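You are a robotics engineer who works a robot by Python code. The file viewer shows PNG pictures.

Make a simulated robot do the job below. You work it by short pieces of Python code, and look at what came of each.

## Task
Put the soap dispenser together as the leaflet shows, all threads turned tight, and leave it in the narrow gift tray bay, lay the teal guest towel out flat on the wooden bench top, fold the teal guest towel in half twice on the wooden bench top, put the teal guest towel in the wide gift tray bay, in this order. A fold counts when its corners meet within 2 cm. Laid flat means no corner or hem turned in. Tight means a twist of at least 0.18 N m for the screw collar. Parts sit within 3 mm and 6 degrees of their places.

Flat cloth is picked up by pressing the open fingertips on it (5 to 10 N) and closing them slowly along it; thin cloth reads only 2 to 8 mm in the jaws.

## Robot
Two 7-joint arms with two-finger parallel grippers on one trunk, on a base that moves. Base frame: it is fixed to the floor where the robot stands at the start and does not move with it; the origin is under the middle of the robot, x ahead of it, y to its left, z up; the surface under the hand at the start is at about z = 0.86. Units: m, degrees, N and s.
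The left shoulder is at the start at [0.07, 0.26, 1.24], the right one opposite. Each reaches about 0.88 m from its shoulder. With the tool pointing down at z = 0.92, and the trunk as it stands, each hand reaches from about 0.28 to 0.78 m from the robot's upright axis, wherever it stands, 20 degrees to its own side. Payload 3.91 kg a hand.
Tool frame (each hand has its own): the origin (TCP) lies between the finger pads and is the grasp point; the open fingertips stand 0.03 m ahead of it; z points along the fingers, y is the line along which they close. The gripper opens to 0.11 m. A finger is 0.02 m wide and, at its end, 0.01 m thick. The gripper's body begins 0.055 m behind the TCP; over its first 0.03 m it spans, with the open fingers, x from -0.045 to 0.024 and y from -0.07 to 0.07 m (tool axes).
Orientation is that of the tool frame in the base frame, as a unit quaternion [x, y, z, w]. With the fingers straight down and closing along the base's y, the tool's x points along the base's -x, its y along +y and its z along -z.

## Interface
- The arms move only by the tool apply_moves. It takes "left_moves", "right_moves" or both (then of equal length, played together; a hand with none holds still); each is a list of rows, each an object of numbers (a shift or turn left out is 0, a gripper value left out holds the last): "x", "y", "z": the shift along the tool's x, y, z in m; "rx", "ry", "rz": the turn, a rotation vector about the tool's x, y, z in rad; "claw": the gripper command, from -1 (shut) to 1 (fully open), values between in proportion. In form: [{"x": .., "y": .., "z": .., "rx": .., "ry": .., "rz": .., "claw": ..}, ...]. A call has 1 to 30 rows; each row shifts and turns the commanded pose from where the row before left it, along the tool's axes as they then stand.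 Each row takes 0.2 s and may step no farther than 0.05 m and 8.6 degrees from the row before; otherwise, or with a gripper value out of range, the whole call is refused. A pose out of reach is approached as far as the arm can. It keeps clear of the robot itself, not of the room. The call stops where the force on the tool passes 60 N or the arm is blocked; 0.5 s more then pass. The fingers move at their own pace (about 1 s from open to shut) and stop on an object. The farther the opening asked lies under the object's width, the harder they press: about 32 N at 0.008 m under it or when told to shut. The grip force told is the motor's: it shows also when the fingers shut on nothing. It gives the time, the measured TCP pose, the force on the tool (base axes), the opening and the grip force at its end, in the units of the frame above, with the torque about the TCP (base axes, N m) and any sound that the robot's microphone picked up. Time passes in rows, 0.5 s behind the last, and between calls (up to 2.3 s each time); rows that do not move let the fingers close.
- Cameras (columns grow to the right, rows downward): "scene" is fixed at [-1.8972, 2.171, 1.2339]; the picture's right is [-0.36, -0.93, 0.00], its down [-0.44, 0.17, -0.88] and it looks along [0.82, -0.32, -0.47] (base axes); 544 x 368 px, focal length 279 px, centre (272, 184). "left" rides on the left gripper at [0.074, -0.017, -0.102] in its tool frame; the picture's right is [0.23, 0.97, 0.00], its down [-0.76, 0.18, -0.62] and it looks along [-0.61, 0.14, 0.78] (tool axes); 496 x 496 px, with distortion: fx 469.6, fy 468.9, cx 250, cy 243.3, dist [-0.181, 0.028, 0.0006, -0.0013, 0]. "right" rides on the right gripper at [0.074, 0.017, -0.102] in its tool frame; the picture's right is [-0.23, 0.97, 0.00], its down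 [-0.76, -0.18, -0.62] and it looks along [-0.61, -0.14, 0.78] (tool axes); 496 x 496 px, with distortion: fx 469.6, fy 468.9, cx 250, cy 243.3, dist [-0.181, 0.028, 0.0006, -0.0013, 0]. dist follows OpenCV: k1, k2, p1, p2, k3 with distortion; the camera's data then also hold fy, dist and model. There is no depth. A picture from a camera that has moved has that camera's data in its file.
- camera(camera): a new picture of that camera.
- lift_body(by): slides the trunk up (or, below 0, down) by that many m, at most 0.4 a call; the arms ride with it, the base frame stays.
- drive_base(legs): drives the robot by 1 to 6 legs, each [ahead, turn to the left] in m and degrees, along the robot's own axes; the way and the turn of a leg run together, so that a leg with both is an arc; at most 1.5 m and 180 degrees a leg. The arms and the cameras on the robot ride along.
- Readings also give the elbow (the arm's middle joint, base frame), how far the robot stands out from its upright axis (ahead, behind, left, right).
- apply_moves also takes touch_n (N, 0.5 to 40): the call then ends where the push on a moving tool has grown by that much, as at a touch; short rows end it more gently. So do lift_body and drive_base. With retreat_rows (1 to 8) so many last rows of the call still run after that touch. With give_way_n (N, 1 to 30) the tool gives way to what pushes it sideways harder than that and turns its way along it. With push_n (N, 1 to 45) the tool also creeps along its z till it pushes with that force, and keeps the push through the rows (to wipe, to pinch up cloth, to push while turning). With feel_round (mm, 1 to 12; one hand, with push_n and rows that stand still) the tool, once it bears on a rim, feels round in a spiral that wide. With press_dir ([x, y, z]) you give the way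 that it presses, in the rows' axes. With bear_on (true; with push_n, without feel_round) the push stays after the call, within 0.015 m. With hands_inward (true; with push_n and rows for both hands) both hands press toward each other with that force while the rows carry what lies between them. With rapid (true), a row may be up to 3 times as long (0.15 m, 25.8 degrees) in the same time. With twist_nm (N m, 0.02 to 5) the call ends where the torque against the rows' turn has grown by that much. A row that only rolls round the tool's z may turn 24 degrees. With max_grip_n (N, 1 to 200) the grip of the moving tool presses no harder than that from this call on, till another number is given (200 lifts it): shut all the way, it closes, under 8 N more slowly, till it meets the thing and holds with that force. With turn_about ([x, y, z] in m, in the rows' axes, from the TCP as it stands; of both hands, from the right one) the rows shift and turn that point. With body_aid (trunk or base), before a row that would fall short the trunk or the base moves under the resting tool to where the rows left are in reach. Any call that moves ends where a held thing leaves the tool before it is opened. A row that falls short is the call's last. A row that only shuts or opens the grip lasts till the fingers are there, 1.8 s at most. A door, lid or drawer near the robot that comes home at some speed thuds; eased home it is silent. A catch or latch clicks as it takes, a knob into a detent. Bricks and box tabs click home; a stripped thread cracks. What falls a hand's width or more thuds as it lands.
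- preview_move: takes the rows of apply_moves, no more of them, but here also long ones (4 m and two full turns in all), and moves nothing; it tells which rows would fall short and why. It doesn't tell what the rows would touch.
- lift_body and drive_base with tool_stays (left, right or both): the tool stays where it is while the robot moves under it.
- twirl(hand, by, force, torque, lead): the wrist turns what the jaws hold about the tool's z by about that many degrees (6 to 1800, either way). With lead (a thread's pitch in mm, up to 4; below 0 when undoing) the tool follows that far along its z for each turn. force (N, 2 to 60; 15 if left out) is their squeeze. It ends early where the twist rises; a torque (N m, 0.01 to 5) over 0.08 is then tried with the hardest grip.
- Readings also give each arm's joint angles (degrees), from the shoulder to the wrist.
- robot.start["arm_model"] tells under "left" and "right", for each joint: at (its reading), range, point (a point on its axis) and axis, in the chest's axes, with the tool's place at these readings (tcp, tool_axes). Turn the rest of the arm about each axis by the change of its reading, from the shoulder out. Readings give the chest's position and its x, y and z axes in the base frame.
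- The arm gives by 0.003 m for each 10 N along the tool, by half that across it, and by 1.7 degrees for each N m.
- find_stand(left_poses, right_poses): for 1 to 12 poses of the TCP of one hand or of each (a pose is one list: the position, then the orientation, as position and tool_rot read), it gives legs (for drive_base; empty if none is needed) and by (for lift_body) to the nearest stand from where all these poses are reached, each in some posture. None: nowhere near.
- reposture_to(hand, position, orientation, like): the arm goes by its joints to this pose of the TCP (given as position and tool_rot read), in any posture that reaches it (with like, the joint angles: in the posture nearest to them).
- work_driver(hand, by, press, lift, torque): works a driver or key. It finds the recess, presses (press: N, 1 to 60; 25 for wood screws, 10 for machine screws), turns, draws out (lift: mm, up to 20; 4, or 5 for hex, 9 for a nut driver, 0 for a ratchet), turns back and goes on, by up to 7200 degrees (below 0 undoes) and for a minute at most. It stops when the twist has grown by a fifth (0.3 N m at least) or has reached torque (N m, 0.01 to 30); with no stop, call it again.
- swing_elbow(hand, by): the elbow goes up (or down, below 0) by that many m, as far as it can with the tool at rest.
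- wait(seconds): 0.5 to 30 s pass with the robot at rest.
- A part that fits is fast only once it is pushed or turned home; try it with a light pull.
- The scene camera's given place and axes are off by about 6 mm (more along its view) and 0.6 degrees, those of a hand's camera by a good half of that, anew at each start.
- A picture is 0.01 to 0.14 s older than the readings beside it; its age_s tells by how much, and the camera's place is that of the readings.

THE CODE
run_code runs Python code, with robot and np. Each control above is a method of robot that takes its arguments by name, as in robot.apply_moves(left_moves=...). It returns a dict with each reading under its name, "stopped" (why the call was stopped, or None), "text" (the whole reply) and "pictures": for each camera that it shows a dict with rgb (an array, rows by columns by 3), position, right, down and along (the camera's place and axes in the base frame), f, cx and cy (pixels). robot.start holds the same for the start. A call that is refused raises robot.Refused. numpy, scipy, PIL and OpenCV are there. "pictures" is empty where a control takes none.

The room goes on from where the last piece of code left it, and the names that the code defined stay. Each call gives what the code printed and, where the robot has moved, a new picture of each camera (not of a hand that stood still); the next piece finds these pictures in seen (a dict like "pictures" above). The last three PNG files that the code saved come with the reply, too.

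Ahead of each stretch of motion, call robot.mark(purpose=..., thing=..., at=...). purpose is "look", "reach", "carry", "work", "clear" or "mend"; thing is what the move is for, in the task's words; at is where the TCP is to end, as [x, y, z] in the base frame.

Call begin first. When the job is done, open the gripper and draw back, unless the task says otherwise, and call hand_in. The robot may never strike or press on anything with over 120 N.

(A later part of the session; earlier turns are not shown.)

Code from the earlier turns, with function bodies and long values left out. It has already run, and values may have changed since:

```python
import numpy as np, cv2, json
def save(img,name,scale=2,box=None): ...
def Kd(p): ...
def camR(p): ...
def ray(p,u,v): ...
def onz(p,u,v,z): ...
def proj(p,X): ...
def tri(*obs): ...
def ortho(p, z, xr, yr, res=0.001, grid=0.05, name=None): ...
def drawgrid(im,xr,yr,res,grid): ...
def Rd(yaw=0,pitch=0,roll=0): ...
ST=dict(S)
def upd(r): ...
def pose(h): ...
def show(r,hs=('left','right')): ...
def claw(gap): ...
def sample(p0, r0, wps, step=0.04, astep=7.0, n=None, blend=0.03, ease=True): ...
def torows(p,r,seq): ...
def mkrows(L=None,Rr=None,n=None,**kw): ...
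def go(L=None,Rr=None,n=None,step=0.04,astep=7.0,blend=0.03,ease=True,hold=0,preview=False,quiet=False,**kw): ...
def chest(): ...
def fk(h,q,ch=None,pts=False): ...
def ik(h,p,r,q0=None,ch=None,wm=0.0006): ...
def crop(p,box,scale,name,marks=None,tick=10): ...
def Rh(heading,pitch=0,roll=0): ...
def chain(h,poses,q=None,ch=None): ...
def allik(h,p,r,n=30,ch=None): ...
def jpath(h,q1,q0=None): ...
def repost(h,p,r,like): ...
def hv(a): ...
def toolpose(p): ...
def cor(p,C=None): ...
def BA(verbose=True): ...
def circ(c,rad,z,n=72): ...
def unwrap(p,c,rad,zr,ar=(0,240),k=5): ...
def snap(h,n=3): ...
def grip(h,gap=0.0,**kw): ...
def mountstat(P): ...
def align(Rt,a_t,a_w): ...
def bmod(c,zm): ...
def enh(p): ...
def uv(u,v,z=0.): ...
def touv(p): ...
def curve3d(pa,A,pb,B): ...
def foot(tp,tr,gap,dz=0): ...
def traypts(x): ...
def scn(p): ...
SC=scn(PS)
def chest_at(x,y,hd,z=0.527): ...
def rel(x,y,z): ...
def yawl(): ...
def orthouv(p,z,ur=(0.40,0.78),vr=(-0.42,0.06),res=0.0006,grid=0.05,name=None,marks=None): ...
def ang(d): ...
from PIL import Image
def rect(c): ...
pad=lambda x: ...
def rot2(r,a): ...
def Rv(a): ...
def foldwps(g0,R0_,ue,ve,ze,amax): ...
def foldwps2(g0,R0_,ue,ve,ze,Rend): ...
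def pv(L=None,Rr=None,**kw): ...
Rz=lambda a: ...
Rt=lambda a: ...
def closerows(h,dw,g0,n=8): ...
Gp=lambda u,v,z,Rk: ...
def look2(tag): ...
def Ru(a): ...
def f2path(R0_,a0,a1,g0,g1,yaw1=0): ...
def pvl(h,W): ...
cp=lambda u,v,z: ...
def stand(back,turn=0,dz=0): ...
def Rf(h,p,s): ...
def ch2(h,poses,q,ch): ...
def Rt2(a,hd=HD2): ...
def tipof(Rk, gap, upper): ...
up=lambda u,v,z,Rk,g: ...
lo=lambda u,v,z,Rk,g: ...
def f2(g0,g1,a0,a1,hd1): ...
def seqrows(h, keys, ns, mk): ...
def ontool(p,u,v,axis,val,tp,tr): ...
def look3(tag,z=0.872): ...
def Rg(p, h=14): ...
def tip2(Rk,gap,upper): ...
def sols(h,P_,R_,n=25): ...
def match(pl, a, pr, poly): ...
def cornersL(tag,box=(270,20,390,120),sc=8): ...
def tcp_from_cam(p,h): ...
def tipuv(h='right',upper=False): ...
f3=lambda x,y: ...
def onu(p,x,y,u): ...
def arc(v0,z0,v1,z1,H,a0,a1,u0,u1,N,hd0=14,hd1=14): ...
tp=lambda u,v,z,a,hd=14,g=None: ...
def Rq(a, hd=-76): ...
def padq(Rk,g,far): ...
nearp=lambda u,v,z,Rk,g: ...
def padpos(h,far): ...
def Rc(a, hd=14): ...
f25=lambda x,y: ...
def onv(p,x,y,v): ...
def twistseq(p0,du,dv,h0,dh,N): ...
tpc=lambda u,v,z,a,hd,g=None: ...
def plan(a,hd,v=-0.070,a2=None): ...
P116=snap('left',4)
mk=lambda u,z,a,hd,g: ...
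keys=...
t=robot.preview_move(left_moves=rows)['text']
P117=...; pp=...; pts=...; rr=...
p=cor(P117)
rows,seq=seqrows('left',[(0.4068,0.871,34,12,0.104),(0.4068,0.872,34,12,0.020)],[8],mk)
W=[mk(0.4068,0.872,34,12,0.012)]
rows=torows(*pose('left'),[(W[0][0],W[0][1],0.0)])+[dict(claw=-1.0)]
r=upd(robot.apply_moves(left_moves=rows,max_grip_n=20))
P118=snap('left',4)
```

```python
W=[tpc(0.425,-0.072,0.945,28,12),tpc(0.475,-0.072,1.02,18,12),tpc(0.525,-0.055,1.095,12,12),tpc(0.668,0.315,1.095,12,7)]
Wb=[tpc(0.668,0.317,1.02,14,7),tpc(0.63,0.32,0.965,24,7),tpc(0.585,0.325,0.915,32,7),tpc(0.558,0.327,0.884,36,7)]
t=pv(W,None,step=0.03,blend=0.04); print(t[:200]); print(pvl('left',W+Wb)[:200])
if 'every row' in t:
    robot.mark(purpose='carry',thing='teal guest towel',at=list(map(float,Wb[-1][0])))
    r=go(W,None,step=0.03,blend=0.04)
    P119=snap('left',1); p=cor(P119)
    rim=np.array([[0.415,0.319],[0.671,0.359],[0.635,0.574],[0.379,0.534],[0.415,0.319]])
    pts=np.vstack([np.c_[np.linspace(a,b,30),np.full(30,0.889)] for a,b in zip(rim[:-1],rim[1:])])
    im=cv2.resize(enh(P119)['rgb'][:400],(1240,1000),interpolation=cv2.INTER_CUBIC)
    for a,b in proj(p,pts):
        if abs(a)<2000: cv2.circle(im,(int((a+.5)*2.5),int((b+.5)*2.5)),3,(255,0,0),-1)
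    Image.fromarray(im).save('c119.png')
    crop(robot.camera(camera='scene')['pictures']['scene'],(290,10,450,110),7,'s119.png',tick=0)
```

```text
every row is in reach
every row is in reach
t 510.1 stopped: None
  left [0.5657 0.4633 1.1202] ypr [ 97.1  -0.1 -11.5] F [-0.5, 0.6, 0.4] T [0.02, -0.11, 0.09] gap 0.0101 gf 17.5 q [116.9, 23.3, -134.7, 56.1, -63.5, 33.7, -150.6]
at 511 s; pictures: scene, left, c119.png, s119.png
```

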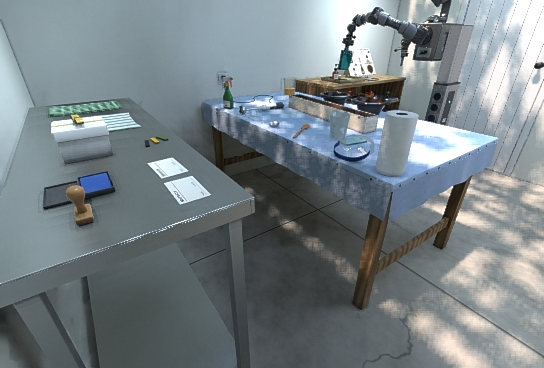

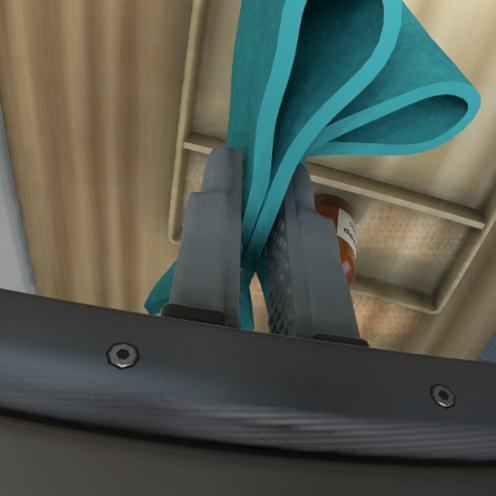

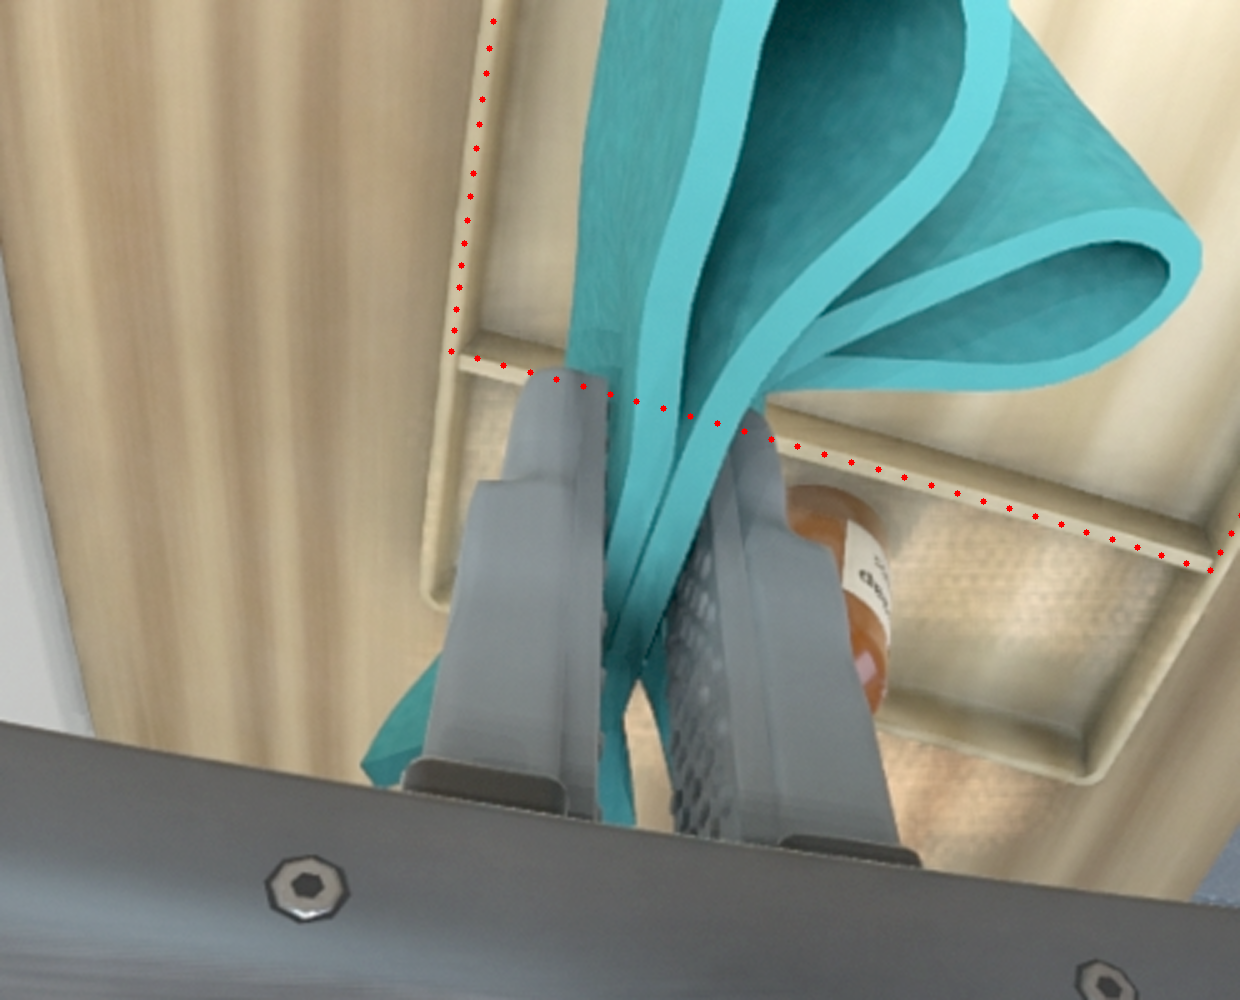

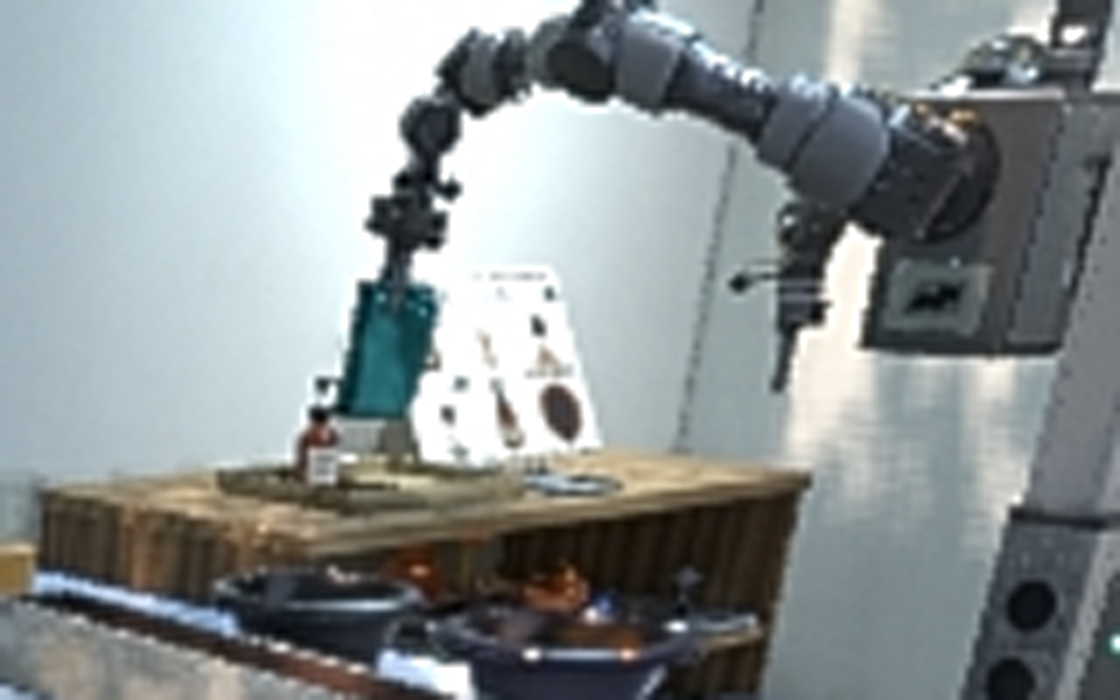

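```python
P120=snap('left',3); p=cor(P120); print(touv(p['position']))
for a in [(568,365),(582,170),(607,2)]: print([touv(onz(p,*f25(*a),z)) for z in (0.945,0.96,1.0)])
sc=robot.camera(camera='scene')['pictures']['scene']
print(type(SC))
f7=lambda x,y:(290+(x+.5)/7-.5,10+(y+.5)/7-.5)
for nm,P_ in [('tips',uv(0.668,0.315,1.095)),('disp top',uv(0.628,0.465,1.016)),('disp base',uv(0.628,0.465,0.867)),('bl',uv(0.685,0.362,0.945)),('br',uv(0.685,0.237,0.945))]:
    try: q_=proj(sc,P_)[0]; print(nm,((q_[0]-290+.5)*7).round(),((q_[1]-10+.5)*7).round())
    except Exception as e: print(e)
```

```text
[0.6484 0.236  1.2247]
[array([0.7048, 0.3732, 0.945 ]), array([0.7018, 0.3659, 0.96  ]), array([0.6937, 0.3463, 1.    ])]
[array([0.7059, 0.3204, 0.945 ]), array([0.7028, 0.3159, 0.96  ]), array([0.6946, 0.3038, 1.    ])]
[array([0.7038, 0.2801, 0.945 ]), array([0.7009, 0.2777, 0.96  ]), array([0.6929, 0.2714, 1.    ])]
<class 'dict'>
tips 400.0 287.0
disp top 338.0 358.0
disp base 325.0 478.0
bl 353.0 408.0
br 415.0 402.0
at 512 s; pictures: none, as the robot has not moved
```

```python
W=[tpc(0.674,0.309,1.025,12,7),tpc(0.650,0.312,0.995,16,7),tpc(0.611,0.317,0.958,24,7),tpc(0.575,0.322,0.918,32,7),tpc(0.553,0.325,0.885,36,7)]
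t=pv(W,None,step=0.018,blend=0.02); print(t[:200])
if 'every row' in t:
    r=go(W,None,step=0.018,blend=0.02); print(padpos('left',False),padpos('left',True))
    P121=snap('left',4)
    Image.fromarray(cv2.resize(enh(P121)['rgb'][:400],(1240,1000),interpolation=cv2.INTER_CUBIC)).save('c121.png')
```

```text
every row is in reach
t 515.2 stopped: None
  left [0.4421 0.452  0.9098] ypr [ 97.1  -0.4 -36.4] F [0.9, 0.2, 1.2] T [-0.01, -0.06, 0.0] gap 0.0105 gf 17.8 q [95.7, 57.2, -126.1, 107.7, -28.6, -28.5, -147.5]
[0.5512 0.3299 0.8833] [0.5596 0.3289 0.8896]
at 515 s; pictures: scene, left, c121.png
```

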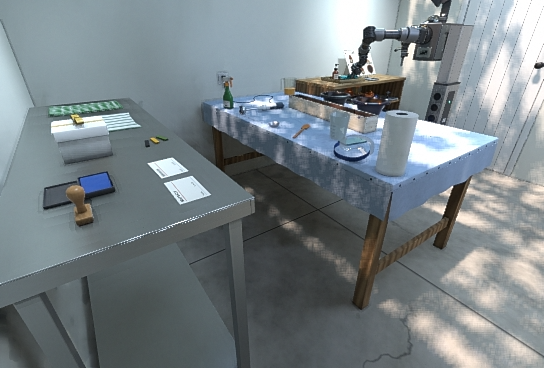

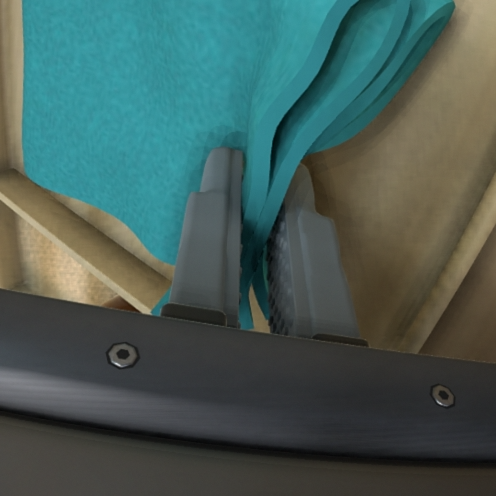

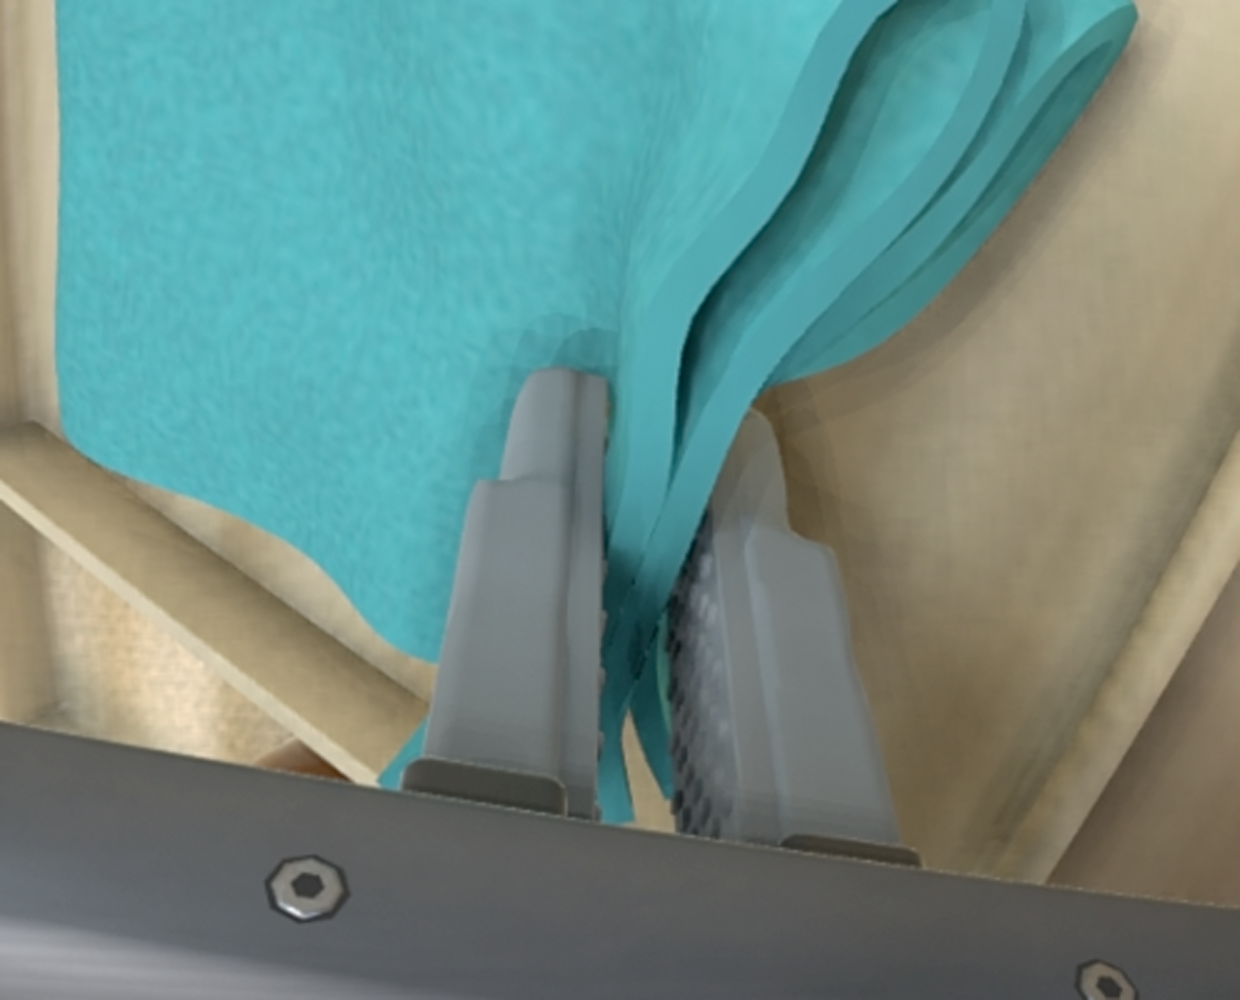

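```python
mk=lambda u,v,z,a,g: nearp(u,v,z,Rc(a,7),g)
keys=[(0.551,0.329,0.8835,36,0.0105),(0.534,0.330,0.886,34,0.035),(0.516,0.331,0.895,30,0.06),(0.508,0.328,0.925,26,0.08),(0.515,0.275,0.975,18,0.10)]
rows,seq=seqrows('left',keys,[3,3,2,4],mk)
t=robot.preview_move(left_moves=rows)['text']; print(t[:200])
if 'every row' in t:
    robot.mark(purpose='clear',thing='teal guest towel',at=list(map(float,seq[-1][0])))
    r=upd(robot.apply_moves(left_moves=rows,max_grip_n=200)); show(r,['left'])
    P122=snap('left',5)
    a=orthouv(cor(P122),0.88,ur=(0.46,0.76),vr=(0.18,0.54),res=0.000375,grid=0.02)
    Image.fromarray(np.hstack([a[:800],cv2.resize(P122['rgb'][:400],(992,800),interpolation=cv2.INTER_CUBIC)])).save('o122.png')
```

```text
every row is in reach
t 518.2 stopped: None
  left [0.4728 0.3947 1.0169] ypr [ 96.9   0.5 -17.9] F [-0.7, 0.7, 0.5] T [0.0, 0.01, 0.0] gap 0.1002 gf 0.1 q [110.8, 41.1, -120.3, 101.1, -60.4, -2.2, -127.4]
at 518 s; pictures: scene, left, o122.png
```

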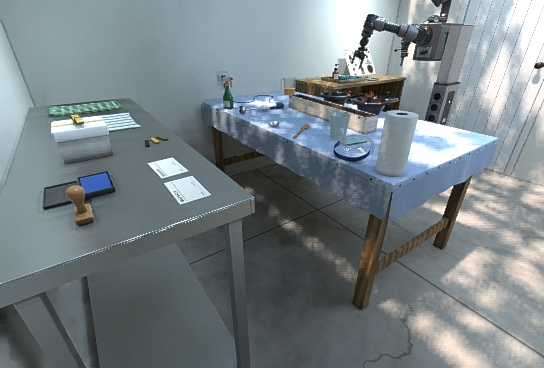

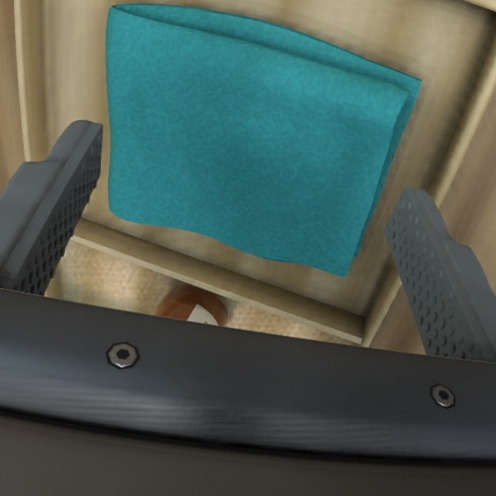

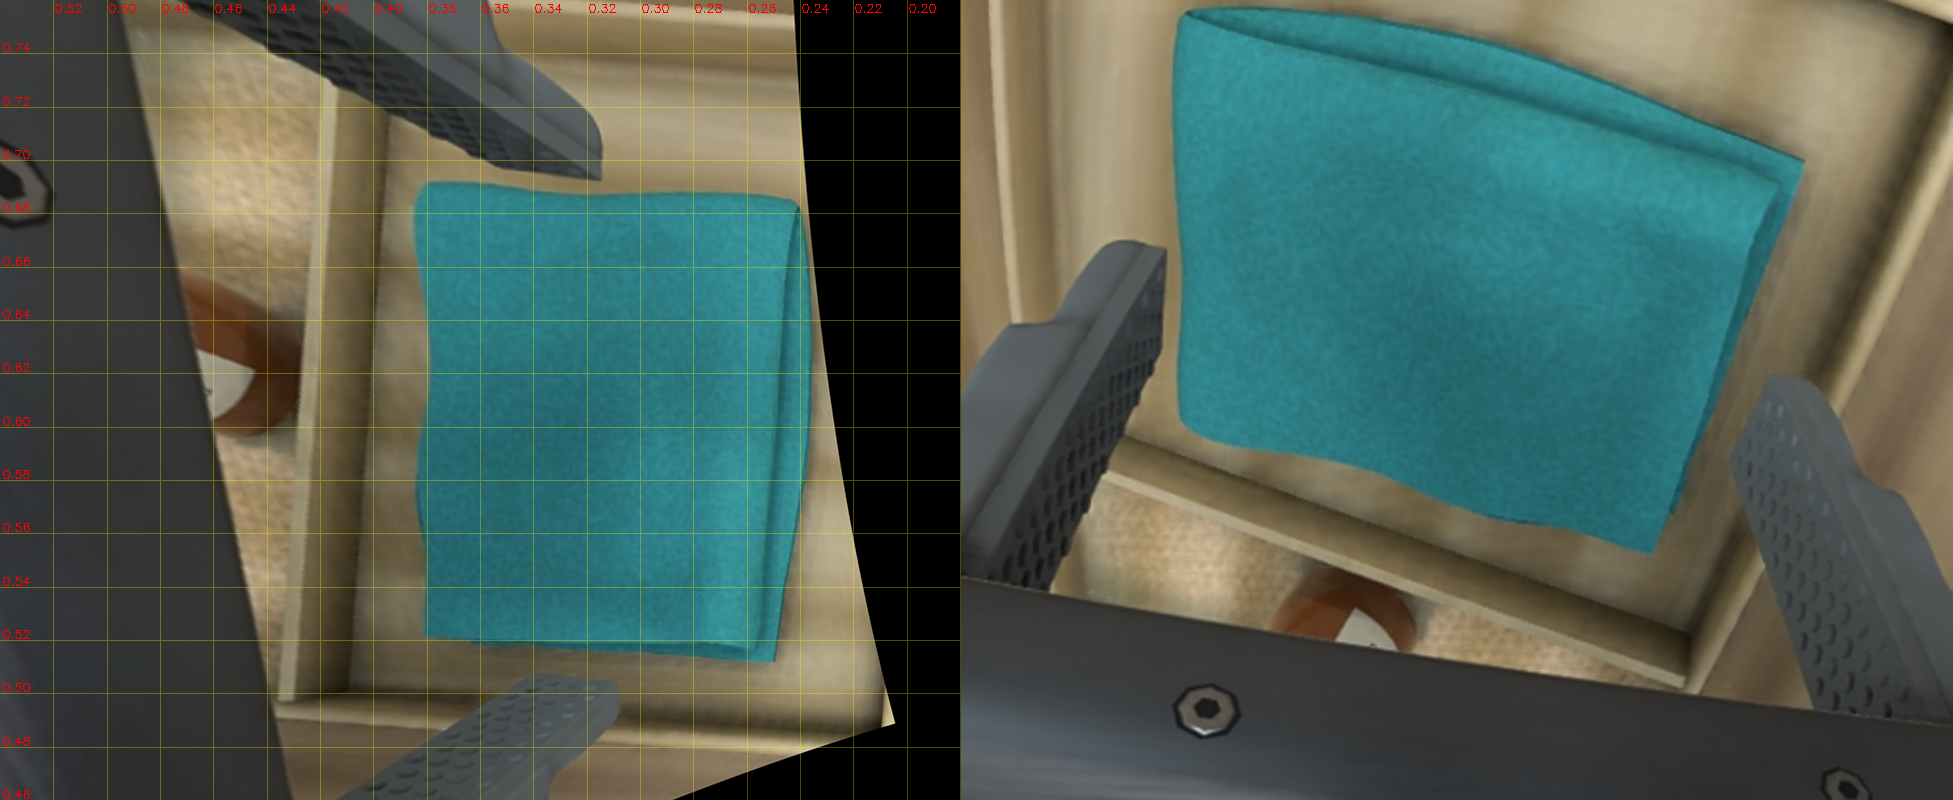

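```python
P123=snap('left',10); p=cor(P123); print(touv(p['position']))
q=dict(P123); g=P123['rgb'].astype(np.float32); q['rgb']=np.clip((g-20)*2.0,0,255).astype(np.uint8)
crop(q,(300,200,390,290),12,'c123.png')
for nm,a in [('top',(346,276)),('low',(357,257))]: print(nm,[touv(onz(p,*a,z)) for z in (0.871,0.875,0.88,0.888)])
```

```text
[0.5312 0.1916 1.1199]
top [array([0.5206, 0.3872, 0.871 ]), array([0.5208, 0.3841, 0.875 ]), array([0.521 , 0.3802, 0.88  ]), array([0.5213, 0.3739, 0.888 ])]
low [array([0.5174, 0.3699, 0.871 ]), array([0.5176, 0.367 , 0.875 ]), array([0.5179, 0.3634, 0.88  ]), array([0.5184, 0.3577, 0.888 ])]
at 518 s; pictures: c123.png
```

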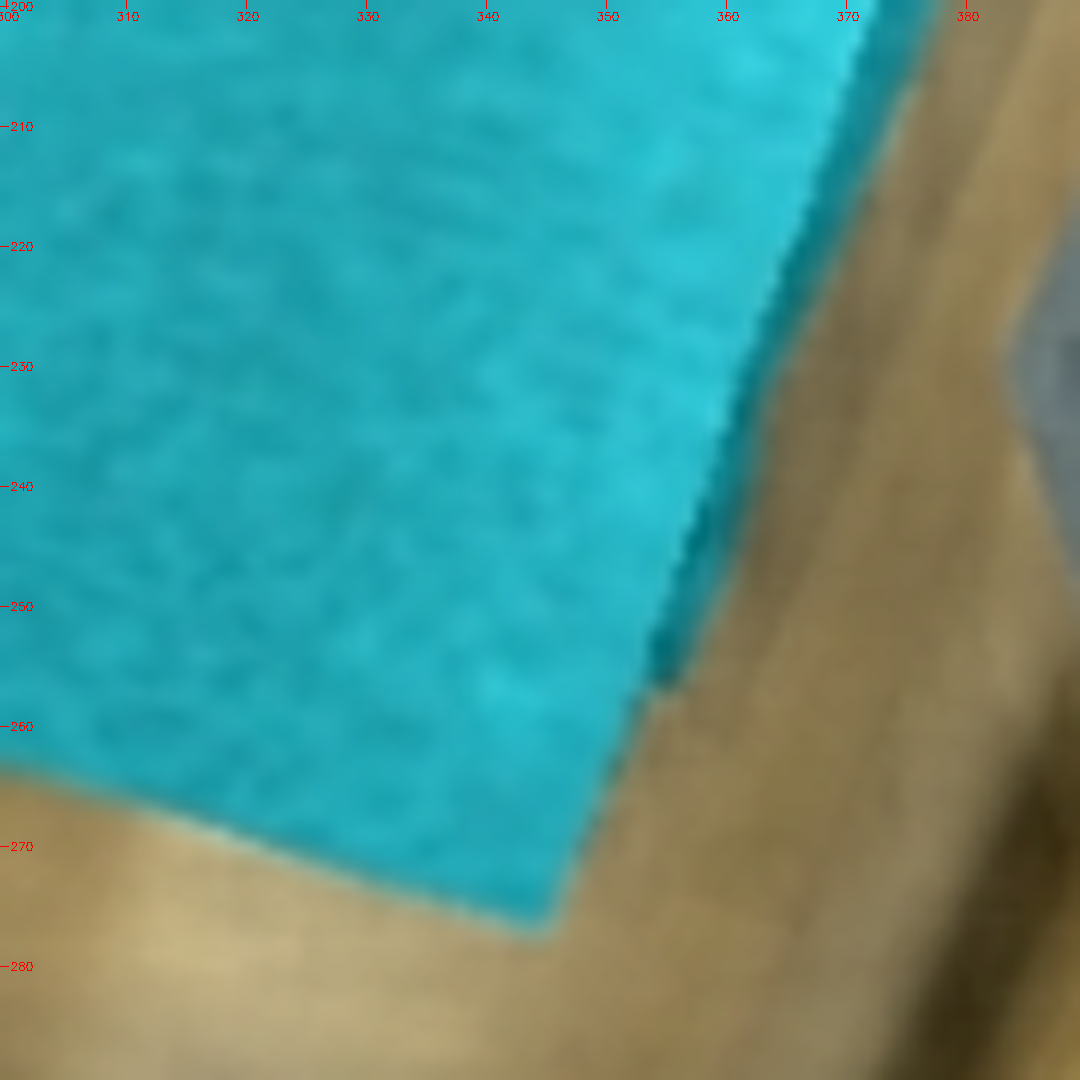

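```python
W=[tpc(0.425,0.335,0.965,46,7,0.11)]
t=pv(W,None,step=0.03); print(t[:200])
if 'every row' in t:
    robot.mark(purpose='clear',thing='teal guest towel',at=list(map(float,W[-1][0])))
    r=go(W,None,step=0.03)
    P124=snap('left',10); p4=cor(P124); print(touv(p4['position']))
    c=proj(p4,uv(0.52,0.372,0.878))[0]; print(c)
    x0,y0=int(c[0])-50,int(c[1])-50
    q=dict(P124); g=P124['rgb'].astype(np.float32); q['rgb']=np.clip((g-15)*1.7,0,255).astype(np.uint8)
    a=crop(q,(x0,y0,x0+100,y0+100),9,None)
    Image.fromarray(np.hstack([a,cv2.resize(enh(P124)['rgb'][:450],(992,900),interpolation=cv2.INTER_CUBIC)])).save('c124.png')
```

```text
every row is in reach
t 520.0 stopped: None
  left [0.3093 0.4259 0.9845] ypr [ 97.1  -0.2 -46. ] F [-0.7, 1.3, 0.0] T [0.01, 0.02, 0.02] gap 0.1102 gf 0.1 q [98.3, 81.8, -120.8, 139.5, -31.5, -45.6, -154.1]
[0.3331 0.2708 1.071 ]
[233.08702868 135.40803428]
at 520 s; pictures: scene, left, c124.png
```

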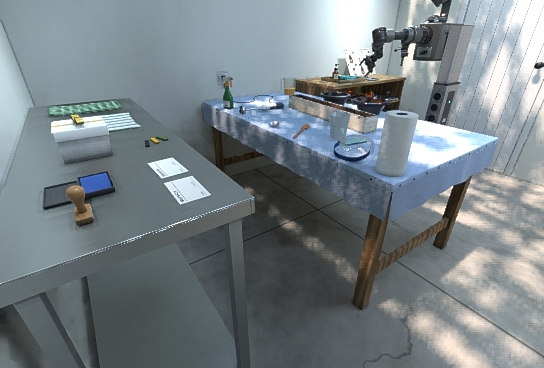

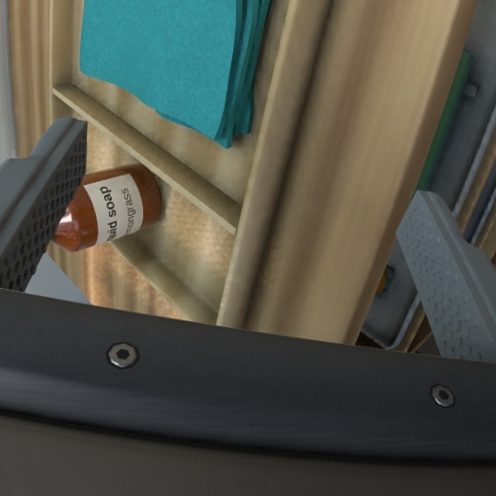

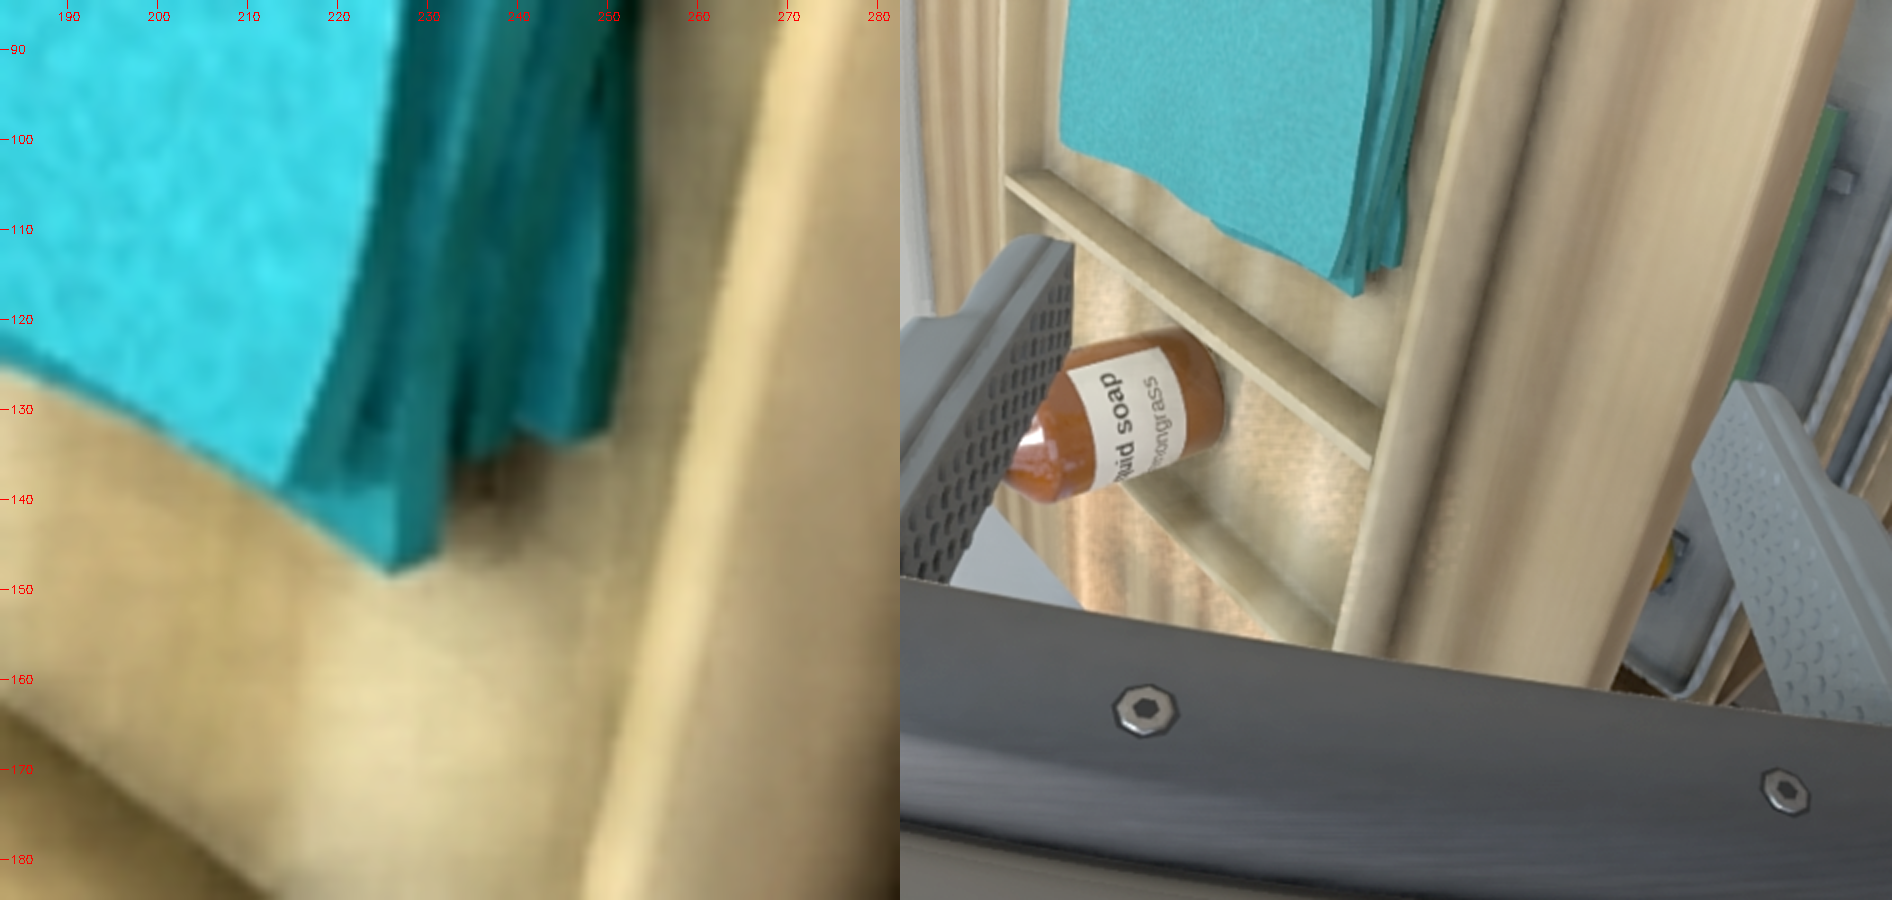

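```python
p3=cor(P123)
for nm,a,b in [('A',(344.5,277),(226,148)),('D',(344.5,277),(213,138)),('C',(355,256.5),(245,134)),('B',(355,256.5),(234,135))]:
    X,e=tri((p3,*a),(p4,*b)); print(nm,touv(X),e)
for nm,b,zs in [('D',(213,138),(0.884,0.887,0.89)),('A',(226,148),(0.879,0.882,0.885)),('B',(234,135),(0.875,0.878)),('C',(245,134),(0.871,0.873))]:
    print(nm,[touv(onz(p4,*b,z)) for z in zs])
r=upd(robot.wait(seconds=2.0))
ss=[robot.camera(camera='scene')['pictures']['scene'] for i in range(8)]
sc=dict(ss[-1]); sc['rgb']=np.mean([s['rgb'].astype(float) for s in ss],0).round().astype(np.uint8)
a=crop(sc,(290,30,420,110),7,None,tick=0)
s0=robot.start['pictures']['scene']; b=crop(s0,(290,30,420,110),7,None,tick=0)
Image.fromarray(np.hstack([b,a])).save('s125.png')
Image.fromarray(np.hstack([cv2.resize(x['rgb'],(979,662),interpolation=cv2.INTER_CUBIC) for x in (s0,sc)])).save('s125b.png')
show(r)
```

```text
A [0.5217 0.3804 0.8809] [0.0001, 0.0001]
D [0.5222 0.3719 0.892 ] [0.0001, 0.0001]
C [0.5187 0.3718 0.8689] [0.0003, 0.0003]
B [0.5193 0.3696 0.876 ] [0.0027, 0.0027]
D [array([0.5308, 0.3767, 0.884 ]), array([0.5276, 0.375 , 0.887 ]), array([0.5245, 0.3733, 0.89  ])]
A [array([0.5236, 0.3814, 0.879 ]), array([0.5206, 0.3797, 0.882 ]), array([0.5176, 0.378 , 0.885 ])]
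B [array([0.5222, 0.373 , 0.875 ]), array([0.5193, 0.3715, 0.878 ])]
C [array([0.517 , 0.3711, 0.871 ]), array([0.5151, 0.3701, 0.873 ])]
t 522.0 stopped: None
  left [0.3092 0.4255 0.985 ] ypr [ 97.1  -0.3 -45.9] F [0.4, 0.0, 0.0] T [-0.03, 0.05, 0.0] gap 0.1102 gf 0.1 q [98.5, 81.8, -120.7, 139.6, -31.9, -45.5, -153.7]
  right [ 0.5253 -0.2054  1.001 ] ypr [-1.35e+02  1.00e-01 -1.00e-01] F [-0.2, 0.4, -0.5] T [-0.02, 0.02, -0.02] gap 0.06 gf 0.0 q [113.6, 34.2, -125.3, 108.2, -63.8, 12.0, -51.2]
at 522 s; pictures: scene, s125.png, s125b.png
```

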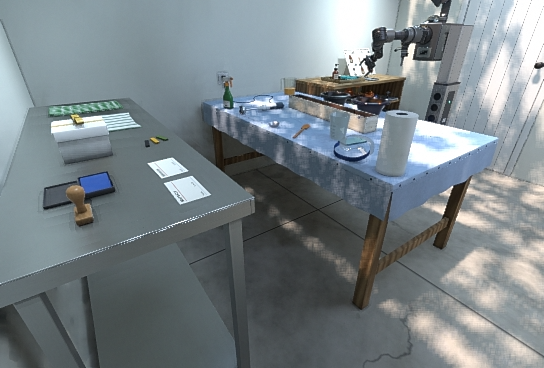

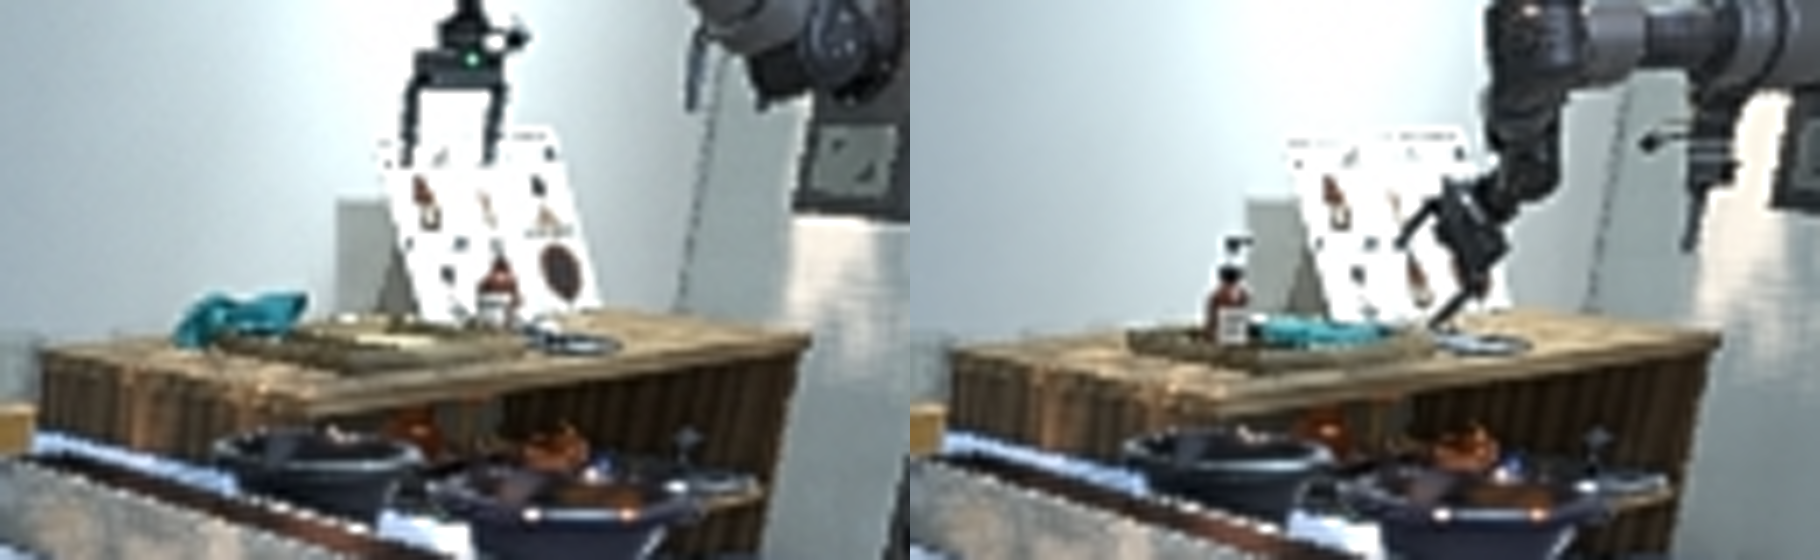

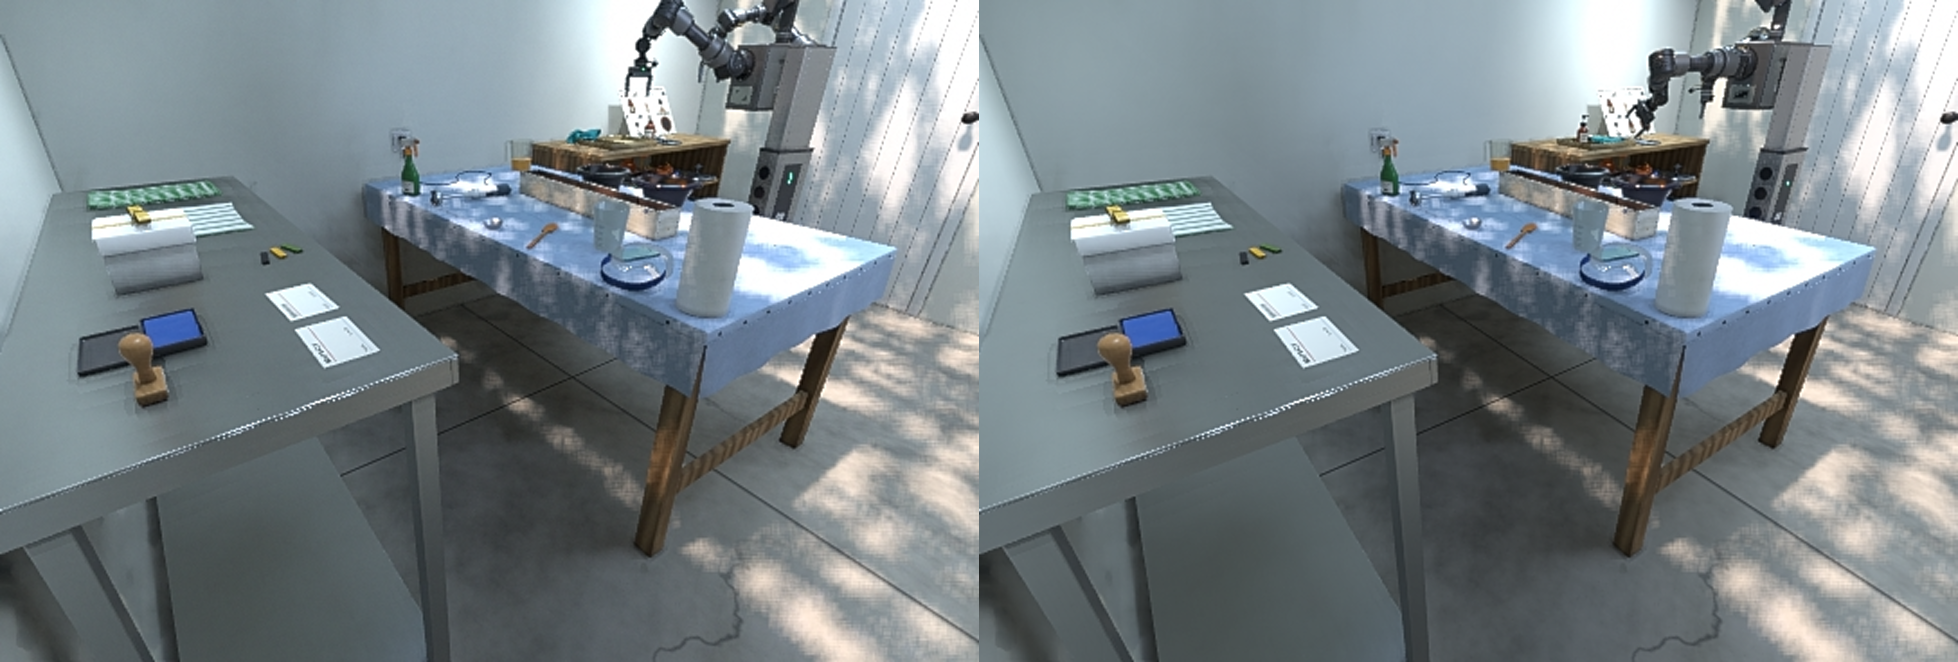

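Request:
hand_in()

```text
Handed in.
```

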